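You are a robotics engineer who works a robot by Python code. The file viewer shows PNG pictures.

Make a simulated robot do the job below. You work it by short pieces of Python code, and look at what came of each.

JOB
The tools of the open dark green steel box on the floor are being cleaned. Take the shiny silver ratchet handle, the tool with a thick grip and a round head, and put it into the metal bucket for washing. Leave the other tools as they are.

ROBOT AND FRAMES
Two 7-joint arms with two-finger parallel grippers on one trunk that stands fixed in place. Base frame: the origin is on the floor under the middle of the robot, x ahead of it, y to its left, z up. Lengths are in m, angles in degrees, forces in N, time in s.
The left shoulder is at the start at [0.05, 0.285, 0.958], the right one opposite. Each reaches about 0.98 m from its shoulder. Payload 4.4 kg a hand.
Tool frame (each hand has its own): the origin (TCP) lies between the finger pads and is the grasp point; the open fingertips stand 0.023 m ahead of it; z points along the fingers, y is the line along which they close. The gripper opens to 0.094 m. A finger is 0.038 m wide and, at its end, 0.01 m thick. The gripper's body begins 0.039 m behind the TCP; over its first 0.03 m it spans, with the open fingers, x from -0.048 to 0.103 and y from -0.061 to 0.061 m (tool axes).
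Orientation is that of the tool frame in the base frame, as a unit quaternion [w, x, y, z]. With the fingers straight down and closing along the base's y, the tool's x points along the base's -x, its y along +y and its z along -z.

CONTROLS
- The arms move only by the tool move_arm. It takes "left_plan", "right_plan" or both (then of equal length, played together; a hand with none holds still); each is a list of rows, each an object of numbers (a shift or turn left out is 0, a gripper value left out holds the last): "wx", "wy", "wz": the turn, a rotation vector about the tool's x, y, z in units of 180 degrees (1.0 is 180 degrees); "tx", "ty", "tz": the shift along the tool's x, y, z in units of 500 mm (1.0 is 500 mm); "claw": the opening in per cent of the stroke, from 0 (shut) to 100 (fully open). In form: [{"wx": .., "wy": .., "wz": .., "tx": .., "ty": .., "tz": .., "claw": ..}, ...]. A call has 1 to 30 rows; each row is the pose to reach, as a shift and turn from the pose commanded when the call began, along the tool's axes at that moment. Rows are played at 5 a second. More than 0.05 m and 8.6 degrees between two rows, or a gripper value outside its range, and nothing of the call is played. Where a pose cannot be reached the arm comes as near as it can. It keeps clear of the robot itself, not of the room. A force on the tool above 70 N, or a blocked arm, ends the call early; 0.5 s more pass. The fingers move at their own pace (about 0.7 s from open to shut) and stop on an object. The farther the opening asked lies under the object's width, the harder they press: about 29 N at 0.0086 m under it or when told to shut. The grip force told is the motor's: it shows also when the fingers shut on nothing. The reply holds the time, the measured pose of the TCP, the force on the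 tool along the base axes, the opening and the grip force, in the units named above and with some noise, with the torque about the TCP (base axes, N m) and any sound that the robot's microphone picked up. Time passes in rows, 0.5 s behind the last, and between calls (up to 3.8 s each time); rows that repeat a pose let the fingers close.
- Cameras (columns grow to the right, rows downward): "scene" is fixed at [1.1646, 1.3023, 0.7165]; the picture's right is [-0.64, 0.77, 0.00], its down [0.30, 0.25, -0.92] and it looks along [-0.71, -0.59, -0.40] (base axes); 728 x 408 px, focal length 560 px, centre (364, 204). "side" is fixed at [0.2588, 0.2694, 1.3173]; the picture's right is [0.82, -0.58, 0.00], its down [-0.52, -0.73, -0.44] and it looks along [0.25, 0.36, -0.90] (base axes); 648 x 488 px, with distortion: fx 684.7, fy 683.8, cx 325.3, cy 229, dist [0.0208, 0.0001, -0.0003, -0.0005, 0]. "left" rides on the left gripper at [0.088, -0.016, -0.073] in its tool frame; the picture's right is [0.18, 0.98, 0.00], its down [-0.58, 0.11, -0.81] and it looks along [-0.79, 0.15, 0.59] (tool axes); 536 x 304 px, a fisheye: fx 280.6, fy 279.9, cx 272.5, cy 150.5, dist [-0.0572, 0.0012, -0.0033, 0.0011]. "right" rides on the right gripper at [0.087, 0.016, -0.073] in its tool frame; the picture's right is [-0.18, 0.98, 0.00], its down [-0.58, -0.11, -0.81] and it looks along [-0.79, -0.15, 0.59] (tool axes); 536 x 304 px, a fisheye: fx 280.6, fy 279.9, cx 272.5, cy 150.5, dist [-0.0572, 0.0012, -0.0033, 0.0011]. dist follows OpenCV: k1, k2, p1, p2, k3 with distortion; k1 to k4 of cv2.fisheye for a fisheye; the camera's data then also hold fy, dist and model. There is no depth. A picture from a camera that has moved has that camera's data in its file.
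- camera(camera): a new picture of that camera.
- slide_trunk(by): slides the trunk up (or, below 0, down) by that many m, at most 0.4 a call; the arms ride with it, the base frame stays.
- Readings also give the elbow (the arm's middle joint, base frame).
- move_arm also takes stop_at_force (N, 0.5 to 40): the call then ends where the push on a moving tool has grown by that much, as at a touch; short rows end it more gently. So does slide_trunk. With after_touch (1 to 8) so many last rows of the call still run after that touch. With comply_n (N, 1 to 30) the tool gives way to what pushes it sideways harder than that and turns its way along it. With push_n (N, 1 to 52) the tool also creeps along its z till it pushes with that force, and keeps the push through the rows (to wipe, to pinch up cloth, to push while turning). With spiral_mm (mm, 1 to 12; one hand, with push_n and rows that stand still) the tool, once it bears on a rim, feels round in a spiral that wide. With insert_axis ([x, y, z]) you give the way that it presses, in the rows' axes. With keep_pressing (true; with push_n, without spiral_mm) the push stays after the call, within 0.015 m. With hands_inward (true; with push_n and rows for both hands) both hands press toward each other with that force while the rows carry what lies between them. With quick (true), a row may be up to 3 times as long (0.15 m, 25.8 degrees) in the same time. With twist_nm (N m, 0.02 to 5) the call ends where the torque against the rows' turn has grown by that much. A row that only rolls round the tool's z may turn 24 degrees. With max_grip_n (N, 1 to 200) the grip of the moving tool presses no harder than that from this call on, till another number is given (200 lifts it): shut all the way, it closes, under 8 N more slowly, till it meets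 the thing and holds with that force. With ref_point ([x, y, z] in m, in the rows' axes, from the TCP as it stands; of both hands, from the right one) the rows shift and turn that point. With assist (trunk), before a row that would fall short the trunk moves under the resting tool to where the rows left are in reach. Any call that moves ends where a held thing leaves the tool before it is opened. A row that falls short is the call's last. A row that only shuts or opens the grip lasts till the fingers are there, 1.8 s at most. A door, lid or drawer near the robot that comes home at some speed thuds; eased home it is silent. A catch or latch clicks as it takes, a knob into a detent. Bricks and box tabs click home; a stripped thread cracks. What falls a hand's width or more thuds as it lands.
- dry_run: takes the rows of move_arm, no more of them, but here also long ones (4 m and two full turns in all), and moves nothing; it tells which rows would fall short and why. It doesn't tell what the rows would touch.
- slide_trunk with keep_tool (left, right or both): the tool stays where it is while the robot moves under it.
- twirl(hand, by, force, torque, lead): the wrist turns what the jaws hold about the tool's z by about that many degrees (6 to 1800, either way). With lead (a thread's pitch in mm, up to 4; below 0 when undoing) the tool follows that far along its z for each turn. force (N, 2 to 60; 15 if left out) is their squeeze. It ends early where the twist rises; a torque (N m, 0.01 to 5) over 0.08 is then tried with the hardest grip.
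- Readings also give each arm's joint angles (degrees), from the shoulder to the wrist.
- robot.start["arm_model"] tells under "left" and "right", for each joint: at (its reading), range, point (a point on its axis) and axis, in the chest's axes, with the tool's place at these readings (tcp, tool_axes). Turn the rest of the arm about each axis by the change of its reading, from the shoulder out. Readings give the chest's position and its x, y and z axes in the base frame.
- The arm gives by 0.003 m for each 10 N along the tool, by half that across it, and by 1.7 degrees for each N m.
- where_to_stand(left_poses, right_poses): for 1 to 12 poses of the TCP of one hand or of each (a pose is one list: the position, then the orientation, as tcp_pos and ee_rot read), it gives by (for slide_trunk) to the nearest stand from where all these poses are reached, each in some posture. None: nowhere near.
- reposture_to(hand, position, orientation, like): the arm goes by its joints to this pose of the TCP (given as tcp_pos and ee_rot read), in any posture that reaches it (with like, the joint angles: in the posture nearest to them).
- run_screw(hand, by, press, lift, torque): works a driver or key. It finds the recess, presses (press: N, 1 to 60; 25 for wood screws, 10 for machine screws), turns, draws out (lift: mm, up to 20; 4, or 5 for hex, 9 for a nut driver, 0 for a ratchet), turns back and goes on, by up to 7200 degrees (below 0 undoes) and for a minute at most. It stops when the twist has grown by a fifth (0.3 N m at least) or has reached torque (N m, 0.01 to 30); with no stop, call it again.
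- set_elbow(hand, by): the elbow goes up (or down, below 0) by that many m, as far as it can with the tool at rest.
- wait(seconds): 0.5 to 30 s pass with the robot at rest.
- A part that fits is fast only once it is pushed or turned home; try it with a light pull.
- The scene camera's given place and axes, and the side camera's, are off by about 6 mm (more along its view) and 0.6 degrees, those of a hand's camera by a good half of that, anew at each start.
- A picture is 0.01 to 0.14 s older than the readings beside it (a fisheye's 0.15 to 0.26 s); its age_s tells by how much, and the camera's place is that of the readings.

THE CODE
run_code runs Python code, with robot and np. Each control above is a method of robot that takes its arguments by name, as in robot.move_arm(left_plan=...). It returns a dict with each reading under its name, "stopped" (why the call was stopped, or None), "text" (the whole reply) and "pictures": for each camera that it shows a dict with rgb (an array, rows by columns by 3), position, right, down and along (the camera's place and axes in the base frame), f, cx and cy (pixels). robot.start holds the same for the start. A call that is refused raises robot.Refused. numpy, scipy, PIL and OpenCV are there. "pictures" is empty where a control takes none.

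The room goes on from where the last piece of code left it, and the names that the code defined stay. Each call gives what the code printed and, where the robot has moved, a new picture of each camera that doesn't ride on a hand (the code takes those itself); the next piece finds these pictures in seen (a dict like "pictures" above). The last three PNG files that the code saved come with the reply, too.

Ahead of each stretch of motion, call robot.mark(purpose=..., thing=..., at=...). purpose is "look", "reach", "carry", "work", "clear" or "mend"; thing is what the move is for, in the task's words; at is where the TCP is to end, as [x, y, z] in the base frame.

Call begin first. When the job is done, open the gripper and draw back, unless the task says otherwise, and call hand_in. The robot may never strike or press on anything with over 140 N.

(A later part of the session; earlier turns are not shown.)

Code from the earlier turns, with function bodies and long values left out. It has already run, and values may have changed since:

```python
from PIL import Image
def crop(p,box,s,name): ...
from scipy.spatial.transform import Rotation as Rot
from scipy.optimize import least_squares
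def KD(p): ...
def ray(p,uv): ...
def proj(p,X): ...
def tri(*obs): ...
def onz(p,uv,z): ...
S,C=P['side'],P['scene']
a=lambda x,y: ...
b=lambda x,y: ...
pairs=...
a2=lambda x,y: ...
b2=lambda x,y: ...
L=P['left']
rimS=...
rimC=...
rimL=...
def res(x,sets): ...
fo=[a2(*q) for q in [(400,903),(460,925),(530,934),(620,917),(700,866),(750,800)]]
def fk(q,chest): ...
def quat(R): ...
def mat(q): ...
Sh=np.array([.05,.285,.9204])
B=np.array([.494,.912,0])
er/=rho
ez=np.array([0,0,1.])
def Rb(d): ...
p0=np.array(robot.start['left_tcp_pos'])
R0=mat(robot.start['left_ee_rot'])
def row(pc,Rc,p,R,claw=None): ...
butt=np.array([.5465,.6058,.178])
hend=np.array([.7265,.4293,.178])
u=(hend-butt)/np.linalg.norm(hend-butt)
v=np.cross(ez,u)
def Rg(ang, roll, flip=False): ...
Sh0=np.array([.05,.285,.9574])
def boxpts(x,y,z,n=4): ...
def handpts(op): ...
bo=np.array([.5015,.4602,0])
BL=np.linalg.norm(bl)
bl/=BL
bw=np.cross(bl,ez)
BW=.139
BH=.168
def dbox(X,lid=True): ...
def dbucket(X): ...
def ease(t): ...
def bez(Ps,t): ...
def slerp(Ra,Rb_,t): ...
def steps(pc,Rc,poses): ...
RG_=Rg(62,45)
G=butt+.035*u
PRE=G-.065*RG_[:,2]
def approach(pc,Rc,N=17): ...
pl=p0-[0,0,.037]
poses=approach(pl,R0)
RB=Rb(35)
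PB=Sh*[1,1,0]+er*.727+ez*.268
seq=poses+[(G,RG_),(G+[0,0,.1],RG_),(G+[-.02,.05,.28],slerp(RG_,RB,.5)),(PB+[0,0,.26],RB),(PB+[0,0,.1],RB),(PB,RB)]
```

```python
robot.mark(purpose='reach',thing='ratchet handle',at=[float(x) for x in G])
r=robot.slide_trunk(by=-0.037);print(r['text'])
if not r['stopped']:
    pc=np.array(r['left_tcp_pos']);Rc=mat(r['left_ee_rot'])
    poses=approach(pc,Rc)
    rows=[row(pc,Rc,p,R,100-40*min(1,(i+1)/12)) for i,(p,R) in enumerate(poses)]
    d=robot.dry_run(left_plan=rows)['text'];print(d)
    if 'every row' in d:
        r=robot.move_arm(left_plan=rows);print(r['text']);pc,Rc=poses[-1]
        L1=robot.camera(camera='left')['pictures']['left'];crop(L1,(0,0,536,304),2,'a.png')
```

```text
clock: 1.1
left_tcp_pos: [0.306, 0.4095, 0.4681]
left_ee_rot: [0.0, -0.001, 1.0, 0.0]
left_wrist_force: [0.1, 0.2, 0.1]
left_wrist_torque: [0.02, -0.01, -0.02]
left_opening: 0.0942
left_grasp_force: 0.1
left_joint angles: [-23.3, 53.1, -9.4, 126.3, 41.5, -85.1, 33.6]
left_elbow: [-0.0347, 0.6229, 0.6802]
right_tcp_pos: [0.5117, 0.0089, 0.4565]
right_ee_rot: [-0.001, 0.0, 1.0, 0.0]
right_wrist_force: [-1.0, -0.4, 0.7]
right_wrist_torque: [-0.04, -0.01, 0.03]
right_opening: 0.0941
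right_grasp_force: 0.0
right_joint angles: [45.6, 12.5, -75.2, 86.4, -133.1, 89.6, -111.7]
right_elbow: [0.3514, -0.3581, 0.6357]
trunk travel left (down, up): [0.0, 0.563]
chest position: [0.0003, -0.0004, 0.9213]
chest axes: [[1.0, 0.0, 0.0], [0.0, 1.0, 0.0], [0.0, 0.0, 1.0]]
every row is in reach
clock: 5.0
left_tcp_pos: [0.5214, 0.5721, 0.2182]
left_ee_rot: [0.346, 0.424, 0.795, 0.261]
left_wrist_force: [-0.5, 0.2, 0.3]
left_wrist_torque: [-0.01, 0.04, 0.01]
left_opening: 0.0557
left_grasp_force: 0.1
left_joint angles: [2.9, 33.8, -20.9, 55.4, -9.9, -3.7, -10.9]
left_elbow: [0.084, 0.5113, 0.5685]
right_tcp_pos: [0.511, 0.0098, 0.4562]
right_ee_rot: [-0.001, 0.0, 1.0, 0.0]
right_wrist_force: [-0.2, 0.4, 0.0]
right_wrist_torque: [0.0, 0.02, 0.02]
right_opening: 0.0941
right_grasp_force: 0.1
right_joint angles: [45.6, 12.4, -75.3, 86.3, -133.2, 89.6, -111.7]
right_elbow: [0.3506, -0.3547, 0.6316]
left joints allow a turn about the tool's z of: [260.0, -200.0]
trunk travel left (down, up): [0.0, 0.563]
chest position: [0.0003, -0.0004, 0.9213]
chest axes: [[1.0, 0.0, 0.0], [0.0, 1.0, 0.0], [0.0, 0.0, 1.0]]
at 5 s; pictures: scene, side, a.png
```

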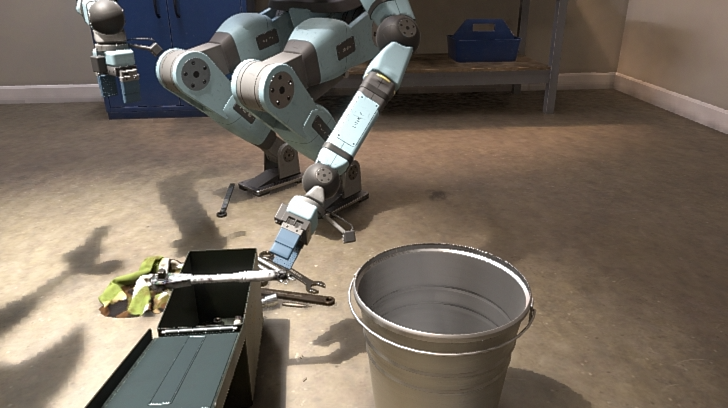

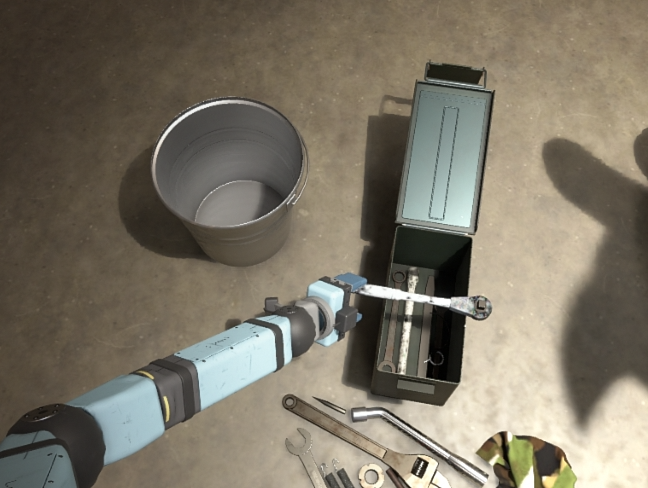

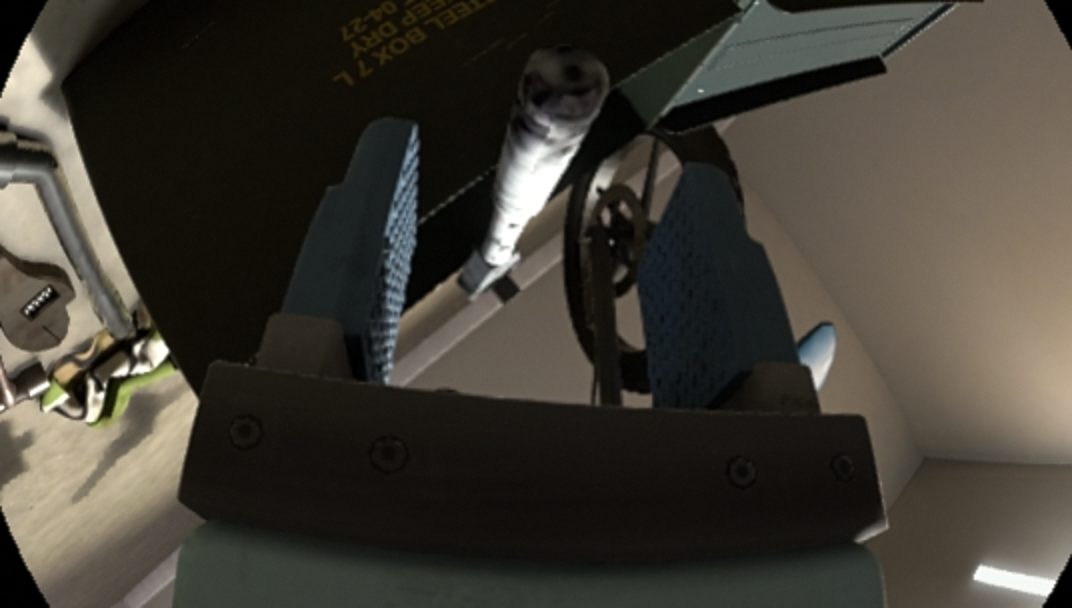

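```python
from PIL import ImageDraw
def overlay(p,box,s,name,lines,gamma=1):
    rgb=(255*(p['rgb']/255.)**gamma).astype(np.uint8)
    im=Image.fromarray(rgb).crop(box);im=im.resize((im.width*s,im.height*s),Image.BICUBIC);dr=ImageDraw.Draw(im)
    for X,c in lines:
        U=(proj(p,X)+.5-box[:2])*s
        if len(U)==1: dr.ellipse([*(U[0]-3),*(U[0]+3)],outline=c)
        else: dr.line([tuple(x) for x in U],fill=c,width=1)
    im.save(name)
def circ(c,a_,b_,r_): return np.array([c+r_*(np.cos(t)*a_+np.sin(t)*b_) for t in np.linspace(0,2*np.pi,41)])
def seg(a_,b_): return np.linspace(a_,b_,20)
def fingers(r):
    p=np.array(r['left_tcp_pos']);R=mat(r['left_ee_rot']);h=r['left_opening']/2;out=[]
    for sg in (1,-1):
        c=np.array([[-.019,sg*h,-.039],[-.019,sg*h,.023],[.019,sg*h,.023],[.019,sg*h,-.039]])@R.T+p
        out.append((np.vstack([seg(c[i],c[i+1]) for i in range(3)]),'yellow'))
    return out
rim=[bo+ez*.166,bo+bl*BL+ez*.168,bo+bl*BL+bw*BW+ez*.168,bo+bw*BW+ez*.166]
lines=[(seg(butt,hend),'red'),(circ(butt,v,ez,.009),'red'),(circ(butt+.035*u,v,ez,.0105),'lime'),(circ(butt+.071*u,v,ez,.0105),'red'),(np.array([[0.7113,0.4442,0.198]]),'cyan')]+[(seg(rim[i],rim[(i+1)%4]),'cyan') for i in range(4)]+fingers(r)
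overlay(L1,(160,0,390,190),5,'a.png',lines,.6);overlay(seen['side'],(290,240,510,380),5,'b.png',lines);overlay(seen['scene'],(140,190,360,340),5,'c.png',lines)
print(PRE,r['left_tcp_pos'],L1['position']);r1=r;S1=seen['side'];C1=seen['scene']
```

```text
[0.5213 0.5737 0.2186] [0.5214, 0.5721, 0.2182] [0.4212 0.6319 0.2228]
at 5 s; pictures: a.png, b.png, c.png
```

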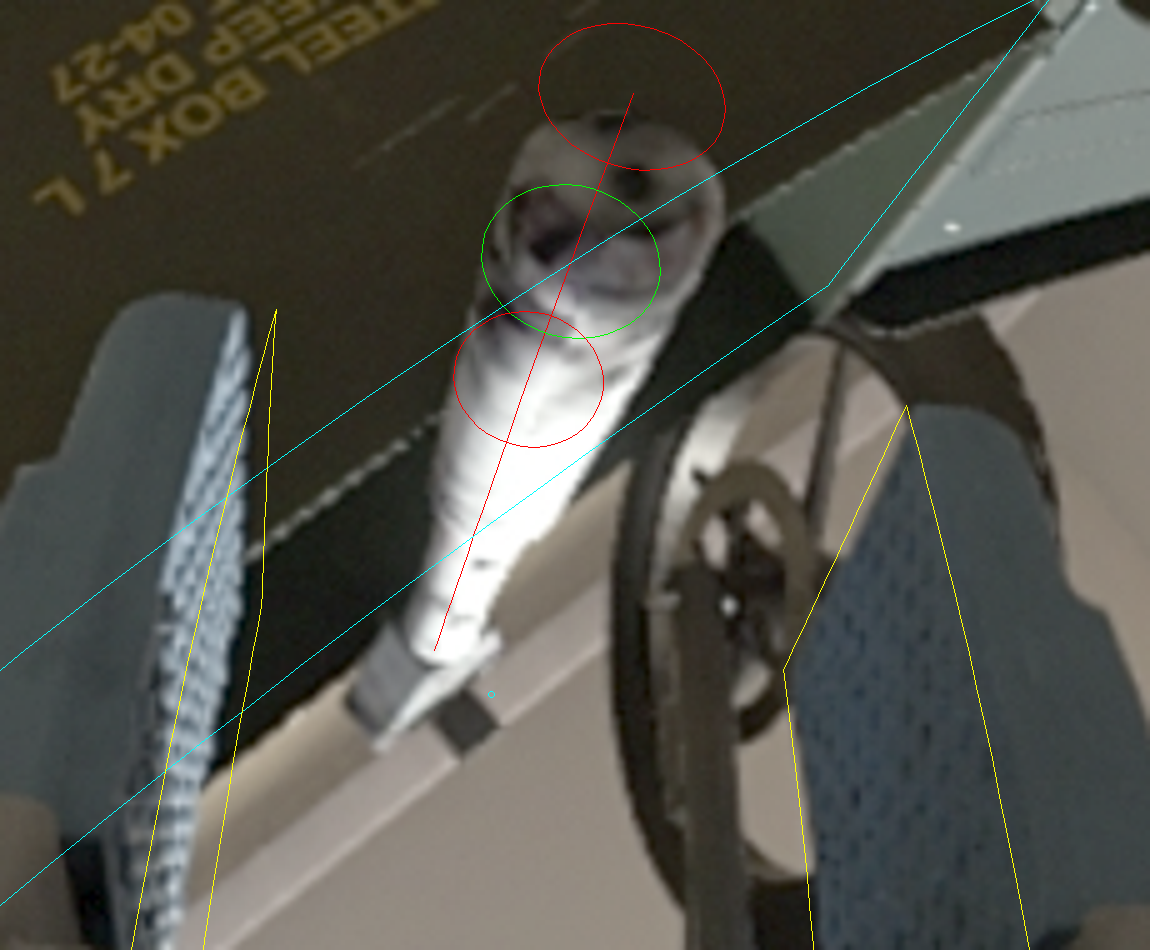

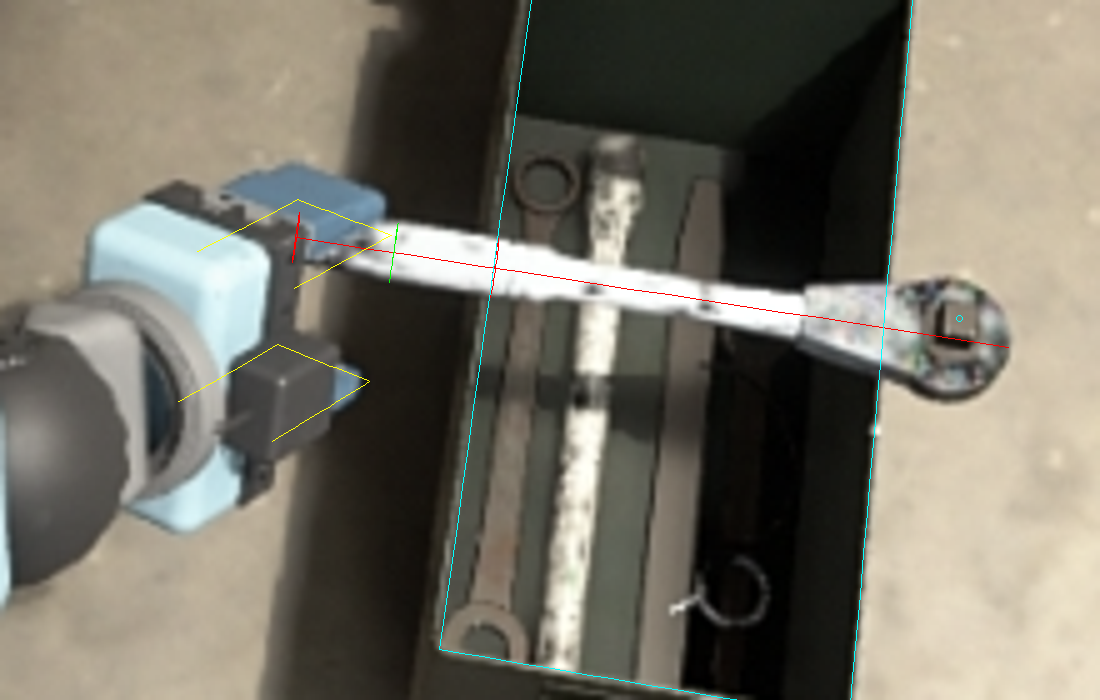

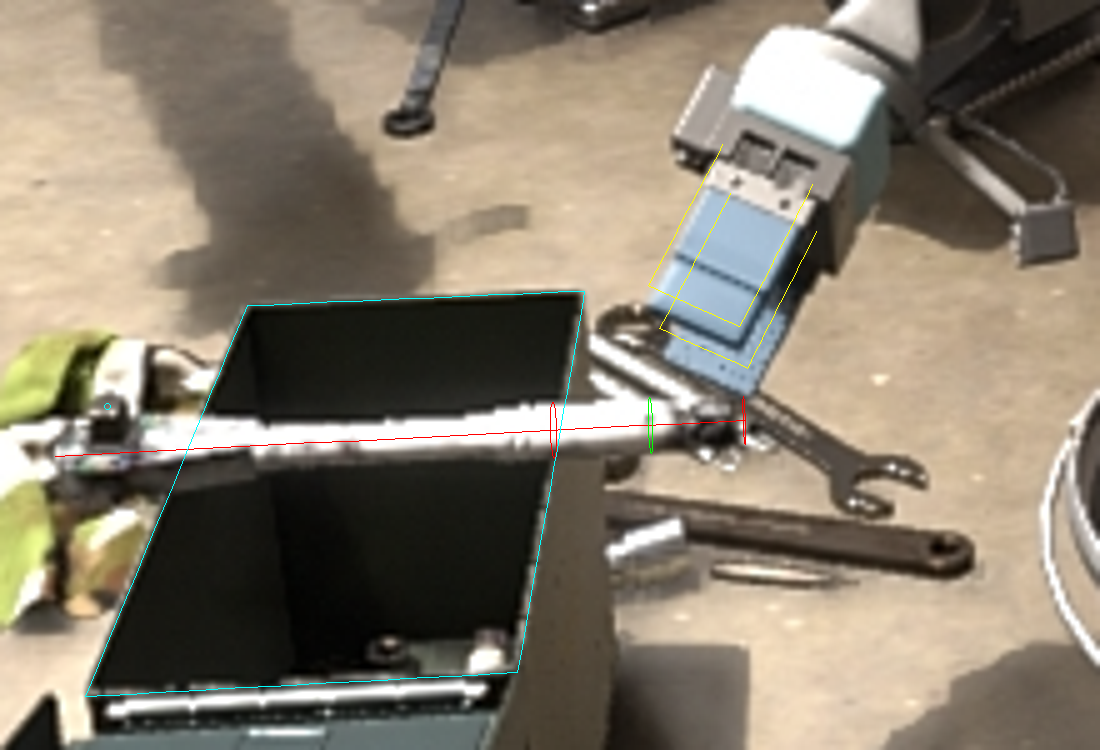

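```python
def px(box,s): return lambda x,y:(box[0]+x/s-.5,box[1]+y/s-.5)
l1=px((160,0),5);s1=px((290,240),5);c1=px((140,190),5);l0=px((200,40),6)
def adj(p,x):
    M=np.stack([p['right'],p['down'],p['along']],1);M2=M@Rot.from_rotvec(x[3:]).as_matrix()
    q=dict(p);q['position']=p['position']+M@x[:3];q['right'],q['down'],q['along']=M2.T;return q
names=list(pairs)
X0=np.array([tri((S,pairs[k][0]),(C,pairs[k][1]))[0] for k in names])
obsL={'boxNR':l0(115,345),'boxNL':l0(460,138),'boxFL':l0(838,625),'boxFR':l0(562,728),'butt':l0(885,362),'square top':l0(305,635)}
obsL1={'butt':l1(624,188),'square top':l1(478,738),'boxFR':l1(812,325)}
pt=np.array(r1['left_tcp_pos']);Rt=mat(r1['left_ee_rot']);h=.0557/2+.001
F=lambda sx,sy:pt+Rt@[sx*.019,sy*h,.023]
def resid(x):
    s,c,l,l_=adj(S,x[:6]),adj(C,x[6:12]),adj(L,x[12:18]),adj(L1,x[12:18]);X=dict(zip(names,x[18:39].reshape(-1,3)));o=[]
    for k in names: o+=[*(proj(s,X[k])[0]-pairs[k][0]),*(proj(c,X[k])[0]-pairs[k][1])]
    for k,q in obsL.items(): o+=[*(proj(l,X[k])[0]-q)/1.2]
    for k,q in obsL1.items(): o+=[*(proj(l_,X[k])[0]-q)/1.5]
    for cam,ob,sg in ((c,{(1,-1):c1(753,396),(-1,-1):c1(664,357),(1,1):c1(741,351)},.8),(s,{(-1,-1):s1(364,377),(-1,1):s1(386,226)},.8),
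                   (l_,{(1,-1):l1(249,298),(-1,-1):l1(243,600),(1,1):l1(915,400),(-1,1):l1(785,665)},2.5)):
        for k,q in ob.items(): o+=[*(proj(cam,F(*k))[0]-q)/sg]
    for (A_,B_),qs in ((('boxNL','boxFL'),[(250,555),(420,432),(745,215),(900,110)]),(('boxNR','boxFR'),[(215,775),(340,682),(620,468)])):
        n=np.cross(X[A_]-l_['position'],X[B_]-l_['position']);n/=np.linalg.norm(n)
        o+=[280*(ray(l_,l1(*q))[1]@n) for q in qs]
    zs=np.array([X[k][2] for k in names if k.startswith('box')]);o+=[*(zs-zs.mean())/.0005]
    o+=list(np.array(res(x[39:43],[(s,rimS),(c,rimC),(l,rimL)]))/.004)
    o+=list(np.array(res(np.array([x[39],x[40],0.002,x[43]]),[(s,fo)]))/.003)
    pr=np.array([.005,.005,.008,.008,.008,.008]);o+=[*x[:6]/pr,*x[6:12]/pr,*x[12:18]/(pr*.55)]
    return np.array(o)
f=least_squares(resid,np.r_[np.zeros(18),X0.ravel(),.495,.911,.255,.14,.1],x_scale=.01,diff_step=None);cal=f.x
print(np.std(f.fun),cal[:18].reshape(3,6));X=dict(zip(names,cal[18:39].reshape(-1,3)))
for k in X:print(k,X[k])
print('bucket',cal[39:])
butt2=X['butt'].copy();hc=X['square top']-[0,0,.021];u2=(hc-butt2)/np.linalg.norm(hc-butt2);print(u2,np.linalg.norm(hc-butt2)+.022)
bo=X['boxNL']*[1,1,0];bl=(X['boxFL']-X['boxNL'])*[1,1,0];BL=np.linalg.norm(bl);bl/=BL;bw=np.cross(bl,ez);BH=X['boxNL'][2]
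print('wall at s',((bo-butt2)@bw)/(u2@bw))
rim=[X[k] for k in ('boxNL','boxFL','boxFR','boxNR')]
lines=[(seg(butt2,hc),'red'),(circ(butt2+.004*u2,v,ez,.0105),'red'),(circ(butt2+.035*u2,v,ez,.0115),'lime'),(circ(butt2+.071*u2,v,ez,.0115),'red')]+[(seg(rim[i],rim[(i+1)%4]),'cyan') for i in range(4)]+fingers(r1)
overlay(adj(L1,cal[12:18]),(160,0,390,190),5,'a.png',lines,.6);overlay(adj(S,cal[:6]),(330,260,510,340),7,'b.png',lines[:-2]);overlay(adj(C1,cal[6:12]),(140,230,320,310),7,'c.png',lines)
```

```text
0.6418392970304052 [[ 0.0002  0.0004 -0.0005 -0.0023  0.0023  0.0043]
 [ 0.0023 -0.005  -0.0008  0.0044 -0.0028  0.0033]
 [ 0.0017  0.0006  0.0018  0.0033 -0.0043 -0.0015]]
square top [0.7069 0.4369 0.2046]
butt [0.5447 0.5995 0.1863]
neck [0.6711 0.4737 0.1887]
boxNL [0.4985 0.4541 0.1752]
boxNR [0.5973 0.3576 0.175 ]
boxFL [0.693  0.6476 0.1751]
boxFR [0.7891 0.5498 0.1749]
bucket [0.4926 0.9056 0.2559 0.1407 0.1025]
[ 0.7061 -0.708  -0.0115] 0.2517032973488927
wall at s 0.07055035685465376
at 5 s; pictures: a.png, b.png, c.png
```

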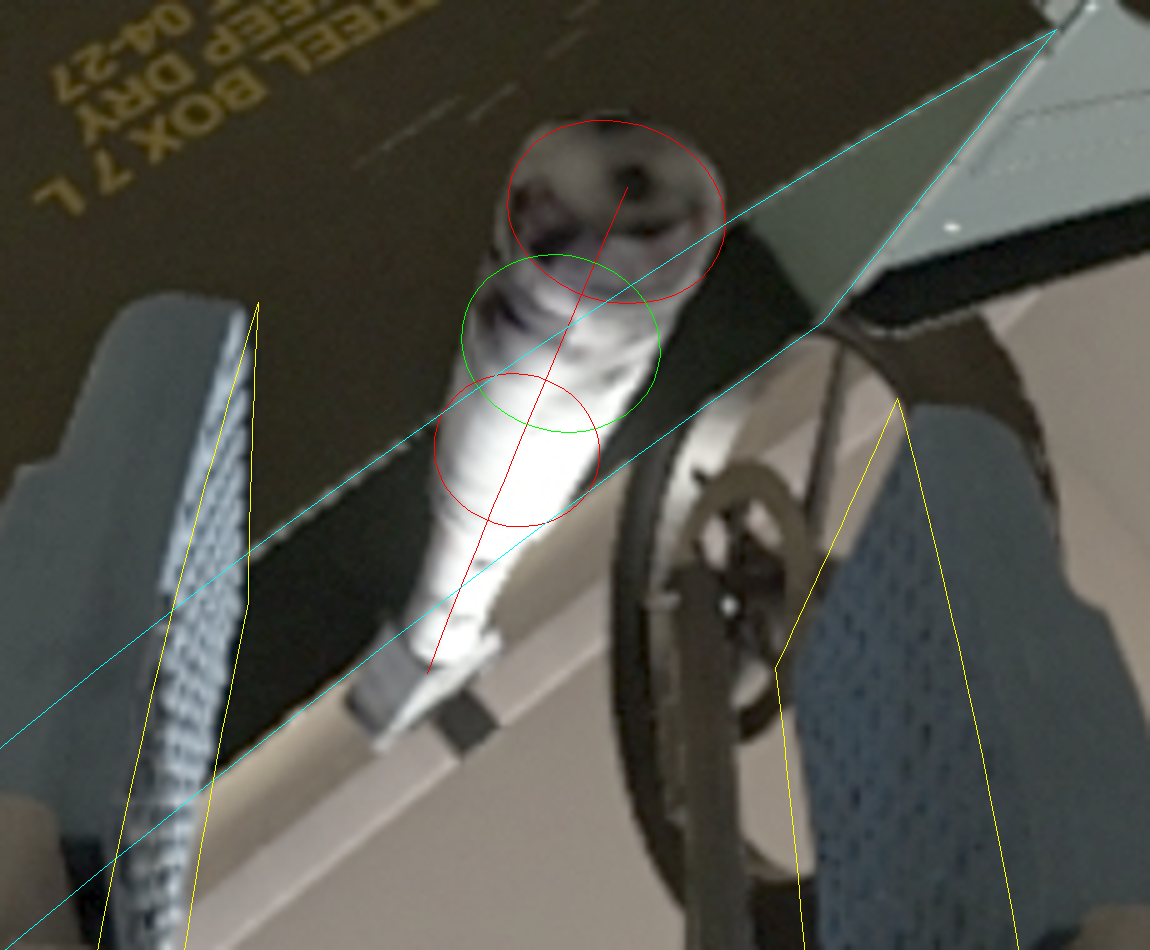

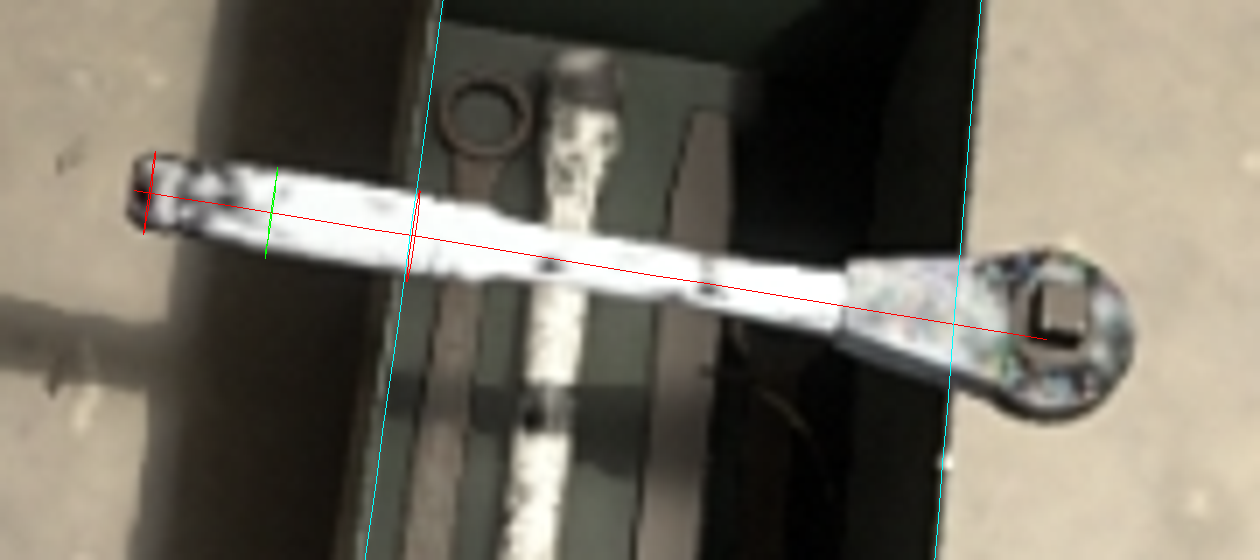

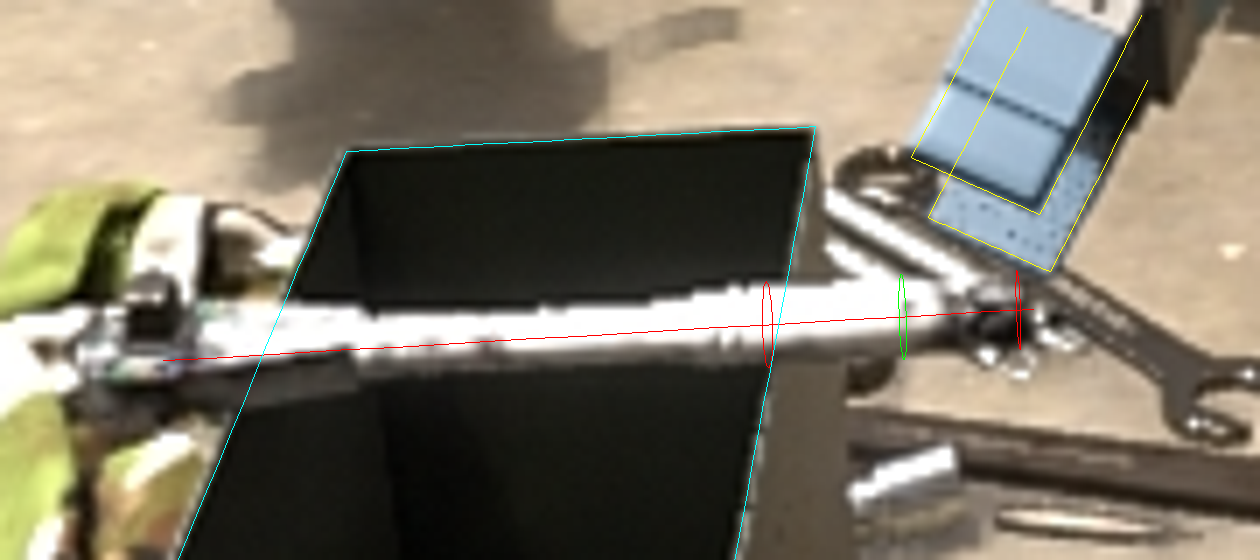

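```python
butt=butt2.copy();u=(X['square top']-butt)*[1,1,0];u/=np.linalg.norm(u);v=np.cross(ez,u);hend=butt+.252*u
B=np.array([*cal[39:41],0]);Sh=np.array([.0503,.2846,.9213])
RG_=Rg(56,45);G=butt+.027*u
print(G,'wrist',np.linalg.norm(G-.162*RG_[:,2]-Sh),'clear',dbox(handpts(.056)@RG_.T+G))
pc=np.array(r['left_tcp_pos']);Rc=mat(r['left_ee_rot'])
N=8
poses=[(bez([pc,G-.03*RG_[:,2],G],ease(i/N)),slerp(Rc,RG_,ease(i/N))) for i in range(1,N+1)]
print('lateral',[round(float((R.T@(G-p))[1]),4) for p,R in poses])
rows=[row(pc,Rc,p,R,60-15*(i+1)/N) for i,(p,R) in enumerate(poses)]+[row(pc,Rc,G,RG_,0)]
d=robot.dry_run(left_plan=rows)['text'];print(d)
if 'every row' in d:
    robot.mark(purpose='reach',thing='ratchet handle',at=[float(x) for x in G])
    r=robot.move_arm(left_plan=rows);print(r['text']);pc,Rc=G.copy(),RG_.copy();r2=r
    L2=robot.camera(camera='left')['pictures']['left'];overlay(L2,(0,0,536,304),2,'a.png',[],.7)
    S2=robot.camera(camera='side')['pictures']['side'];C2=robot.camera(camera='scene')['pictures']['scene']
    lines=[(seg(butt,hend),'red')]+fingers(r)
    overlay(adj(S2,cal[:6]),(300,250,510,350),5,'b.png',lines);overlay(adj(C2,cal[6:12]),(140,210,340,310),5,'c.png',lines)
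```

```text
[0.5638 0.5804 0.1863] wrist 0.8009998589267987 clear 0.014899668266982401
lateral [0.0023, 0.0018, 0.0012, 0.0006, 0.0002, 0.0001, 0.0, 0.0]
every row is in reach
clock: 7.7
left_tcp_pos: [0.5632, 0.582, 0.1854]
left_ee_rot: [0.391, 0.443, 0.773, 0.232]
left_wrist_force: [0.6, 0.4, 0.2]
left_wrist_torque: [0.02, 0.02, 0.0]
left_opening: 0.0196
left_grasp_force: 29.0
left_joint angles: [16.6, 29.5, -28.5, 31.0, -10.1, 15.0, -10.3]
left_elbow: [0.1745, 0.4833, 0.5713]
right_tcp_pos: [0.511, 0.0098, 0.4562]
right_ee_rot: [-0.001, 0.0, 1.0, 0.0]
right_wrist_force: [-0.4, 0.0, -0.2]
right_wrist_torque: [0.0, 0.0, 0.05]
right_opening: 0.0941
right_grasp_force: 0.2
right_joint angles: [45.6, 12.4, -75.3, 86.3, -133.2, 89.6, -111.7]
right_elbow: [0.3506, -0.3547, 0.6316]
left joints allow a turn about the tool's z of: [180.0, -210.0]
trunk travel left (down, up): [0.0, 0.563]
chest position: [0.0003, -0.0004, 0.9213]
chest axes: [[1.0, 0.0, 0.0], [0.0, 1.0, 0.0], [0.0, 0.0, 1.0]]
at 8 s; pictures: scene, side, a.png, b.png, c.png
```

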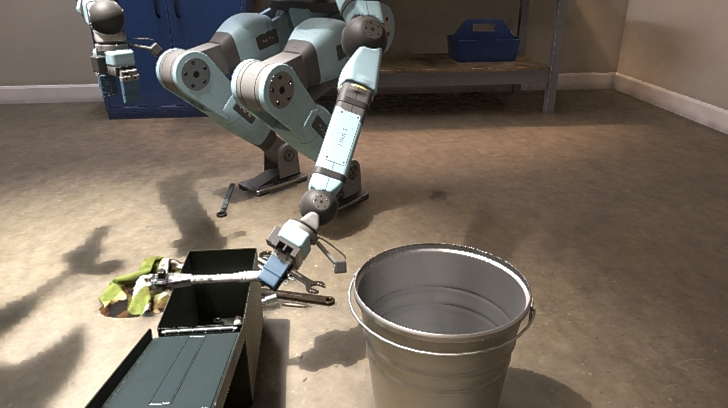

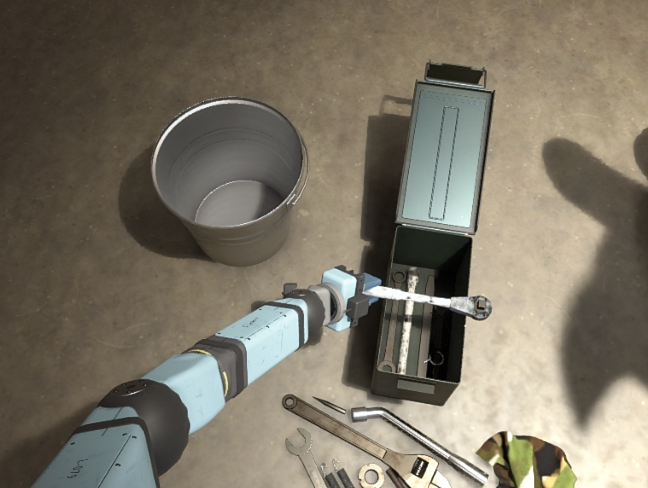

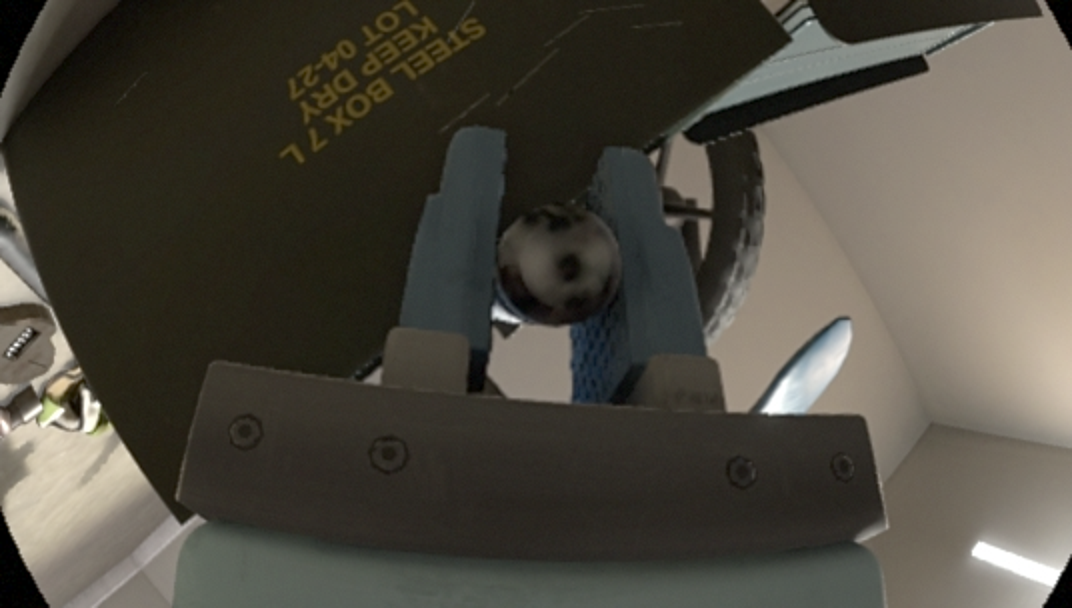

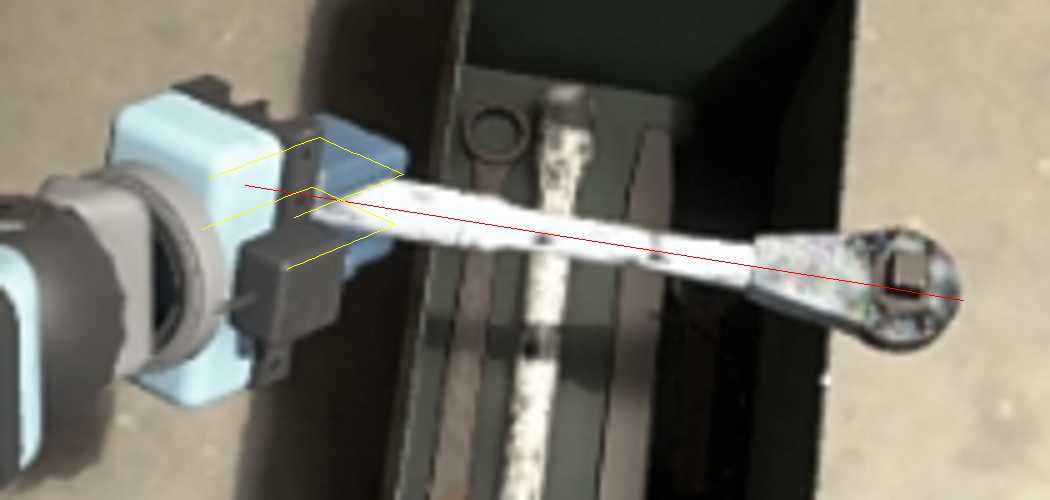

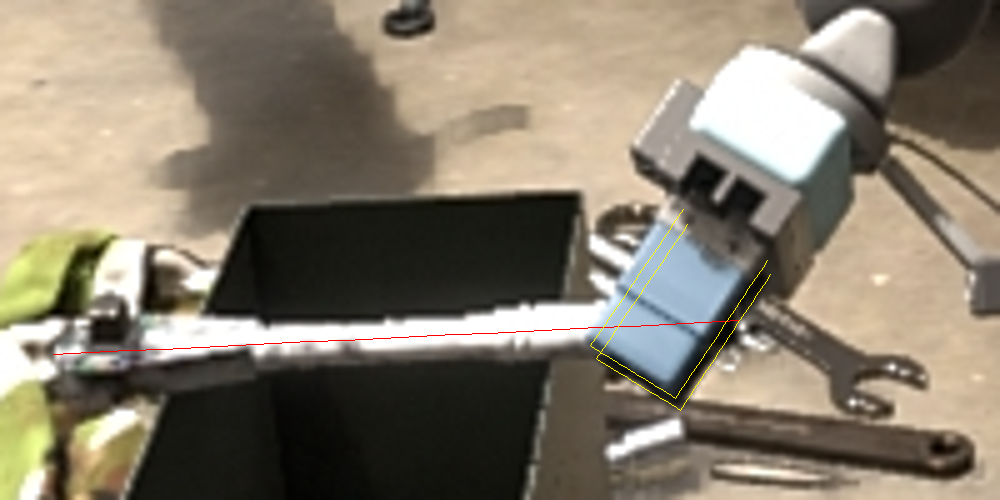

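```python
T=G+[0,0,.04];N=5
robot.mark(purpose='carry',thing='ratchet handle',at=[float(x) for x in T])
rows=[row(pc,Rc,G+(T-G)*ease(i/N),RG_) for i in range(1,N+1)]
r=robot.move_arm(left_plan=rows);print(r['text']);pc=T.copy()
pg=np.array(r2['left_tcp_pos']);Rgm=mat(r2['left_ee_rot']);bt=Rgm.T@(butt-pg);ht=Rgm.T@(hend-pg)
def held(r):
    p=np.array(r['left_tcp_pos']);R=mat(r['left_ee_rot']);return [(seg(p+R@bt,p+R@ht),'red')]+fingers(r)
L3=robot.camera(camera='left')['pictures']['left'];overlay(L3,(0,0,536,304),2,'a.png',[],.7)
S3=robot.camera(camera='side')['pictures']['side'];rr=robot.camera(camera='scene');C3=rr['pictures']['scene'];print(rr['text'][:300])
overlay(adj(S3,cal[:6]),(300,230,520,350),5,'b.png',held(r));overlay(adj(C3,cal[6:12]),(130,190,340,310),5,'c.png',held(r))
```

```text
clock: 9.1
left_tcp_pos: [0.5625, 0.5825, 0.2258]
left_ee_rot: [0.387, 0.446, 0.773, 0.232]
left_wrist_force: [-0.8, -0.5, -3.4]
left_wrist_torque: [0.12, 0.18, -0.11]
left_opening: 0.0196
left_grasp_force: 29.1
left_joint angles: [11.9, 36.3, -31.8, 46.4, -8.5, 6.2, -5.1]
left_elbow: [0.1402, 0.525, 0.5874]
right_tcp_pos: [0.511, 0.0098, 0.4562]
right_ee_rot: [-0.001, 0.0, 1.0, 0.0]
right_wrist_force: [-1.2, -0.6, 0.4]
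right_wrist_torque: [-0.01, 0.01, 0.0]
right_opening: 0.0941
right_grasp_force: 0.1
right_joint angles: [45.6, 12.4, -75.3, 86.3, -133.2, 89.6, -111.7]
right_elbow: [0.3506, -0.3547, 0.6316]
left joints allow a turn about the tool's z of: [210.0, -230.0]
trunk travel left (down, up): [0.0, 0.563]
chest position: [0.0004, -0.0003, 0.9213]
chest axes: [[1.0, 0.0, -0.0002], [0.0, 1.0, -0.0001], [0.0002, 0.0001, 1.0]]
taken
at 9 s; pictures: scene, side, a.png, b.png, c.png
```

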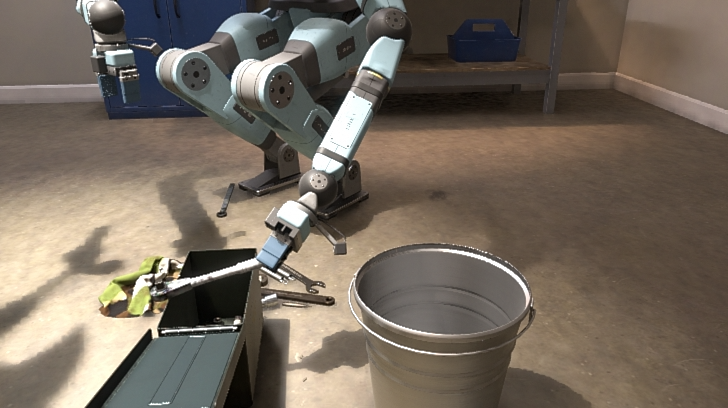

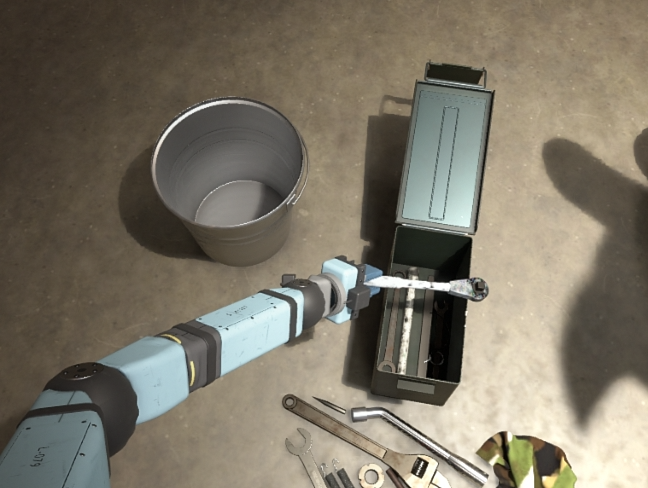

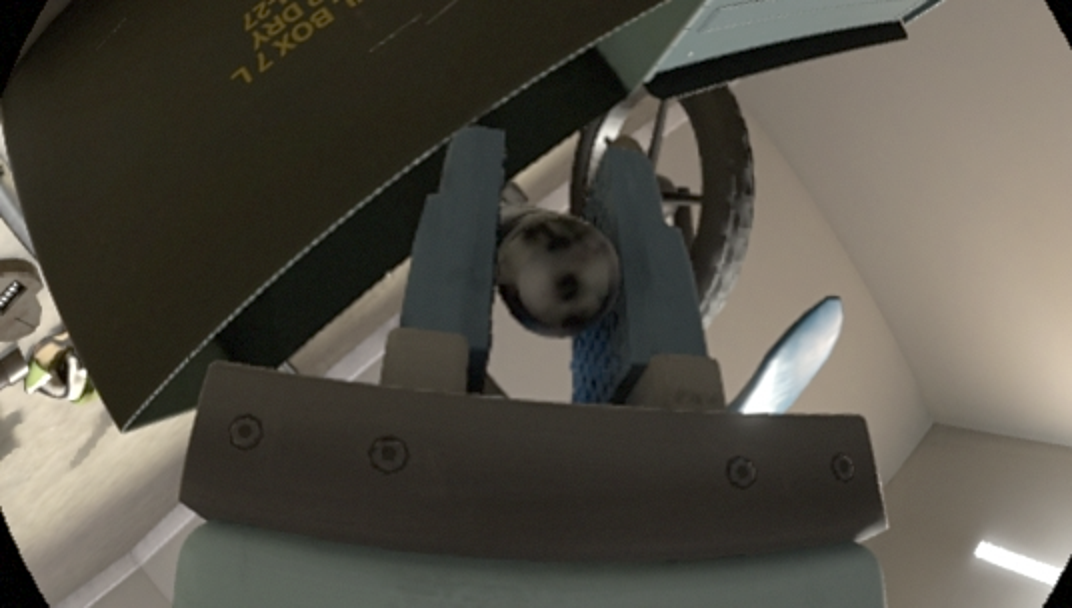

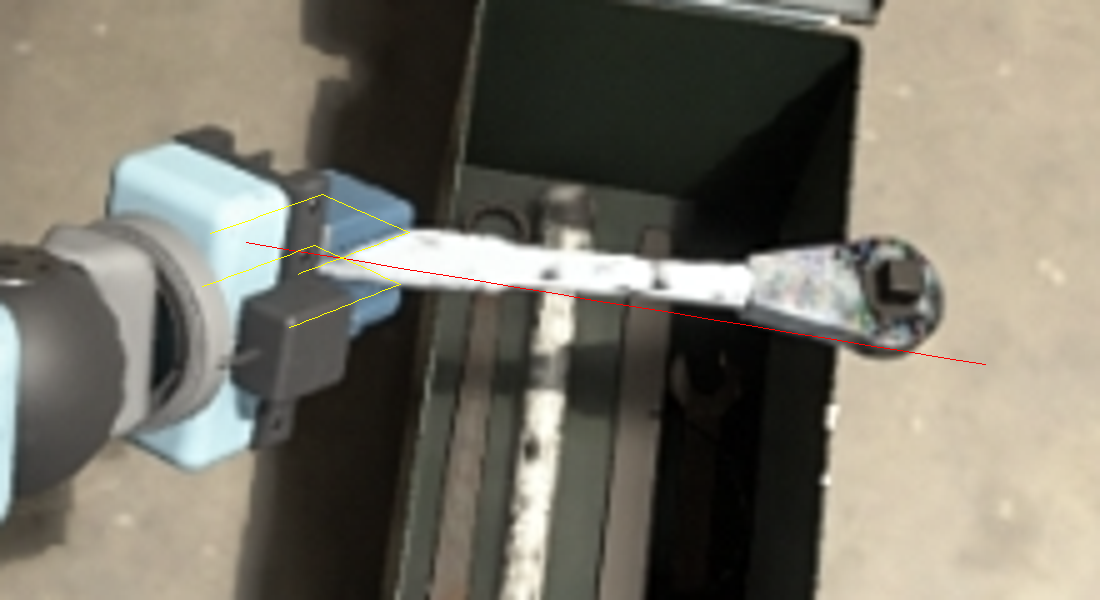

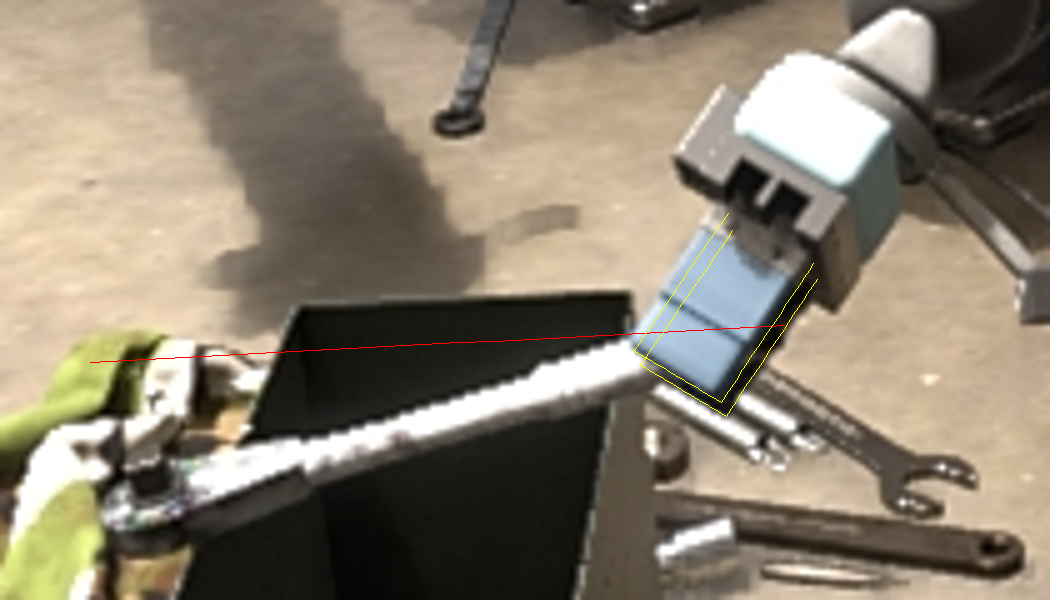

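```python
s3=px((300,230),5);c3=px((130,190),5)
Sa,Ca=adj(S3,cal[:6]),adj(C3,cal[6:12])
sq,e1=tri((Sa,s3(902,277)),(Ca,c3(146,466)));nk,e2=tri((Sa,s3(750,285)),(Ca,c3(308,467)));gr,e3=tri((Sa,s3(515,265)),(Ca,c3(530,398)))
print(sq,e1,nk,e2,gr,e3)
p3=np.array(r['left_tcp_pos']);R3=mat(r['left_ee_rot']);r3=r
print('in tool',R3.T@(sq-p3),R3.T@(nk-p3),R3.T@(gr-p3))
print('before ',Rgm.T@(X['square top']-pg),Rgm.T@(X['neck']-pg),bt)
# knob in the hand pictures
for Lx,rx,q,dpx in ((L2,r2,(559,264),62),(L3,r3,(558,274),62)):
    o,d=ray(adj(Lx,cal[12:18]),(q[0]/2-.5,q[1]/2-.5));p=np.array(rx['left_tcp_pos']);R=mat(rx['left_ee_rot'])
    o=R.T@(o-p);d=R.T@d;print('knob',[o+d*t for t in (.09,.095,.10)])
print('force tool',R3.T@r['left_wrist_force'],'torque tool',R3.T@r['left_wrist_torque'])
L4=robot.camera(camera='left')['pictures']['left']
im=np.hstack([(255*(x['rgb'][50:210,190:370]/255.)**.6).astype(np.uint8) for x in (L2,L3,L4)]);Image.fromarray(im).resize((im.shape[1]*3,im.shape[0]*3),Image.BICUBIC).save('a.png')
R4=robot.camera(camera='right')['pictures']['right'];overlay(R4,(416,0,536,110),7,'b.png',[],.8)
```

```text
[0.7295 0.4652 0.2012] [0.0004316255888369617, 0.0004316255888370975] [0.6864 0.4962 0.1926] [0.0012028430487496064, 0.0012028430487496726] [0.6199 0.5447 0.2094] [0.0005074235917865797, 0.0005074235917865328]
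in tool [-0.1429  0.0099  0.1475] [-0.0995 -0.0029  0.1183] [-0.0438 -0.001   0.0554]
before  [-0.1767  0.0133  0.1033] [-0.1277  0.0025  0.0841] [ 0.0204  0.0001 -0.0153]
knob [array([ 0.0182,  0.0008, -0.0142]), array([ 0.0144,  0.0016, -0.0109]), array([ 0.0107,  0.0023, -0.0077])]
knob [array([ 0.0185,  0.0004, -0.0151]), array([ 0.0147,  0.0012, -0.012 ]), array([ 0.0109,  0.002 , -0.0088])]
force tool [ 1.1382 -3.0483  1.3647] torque tool [0.1632 0.0728 0.1643]
at 9 s; pictures: a.png, b.png
```

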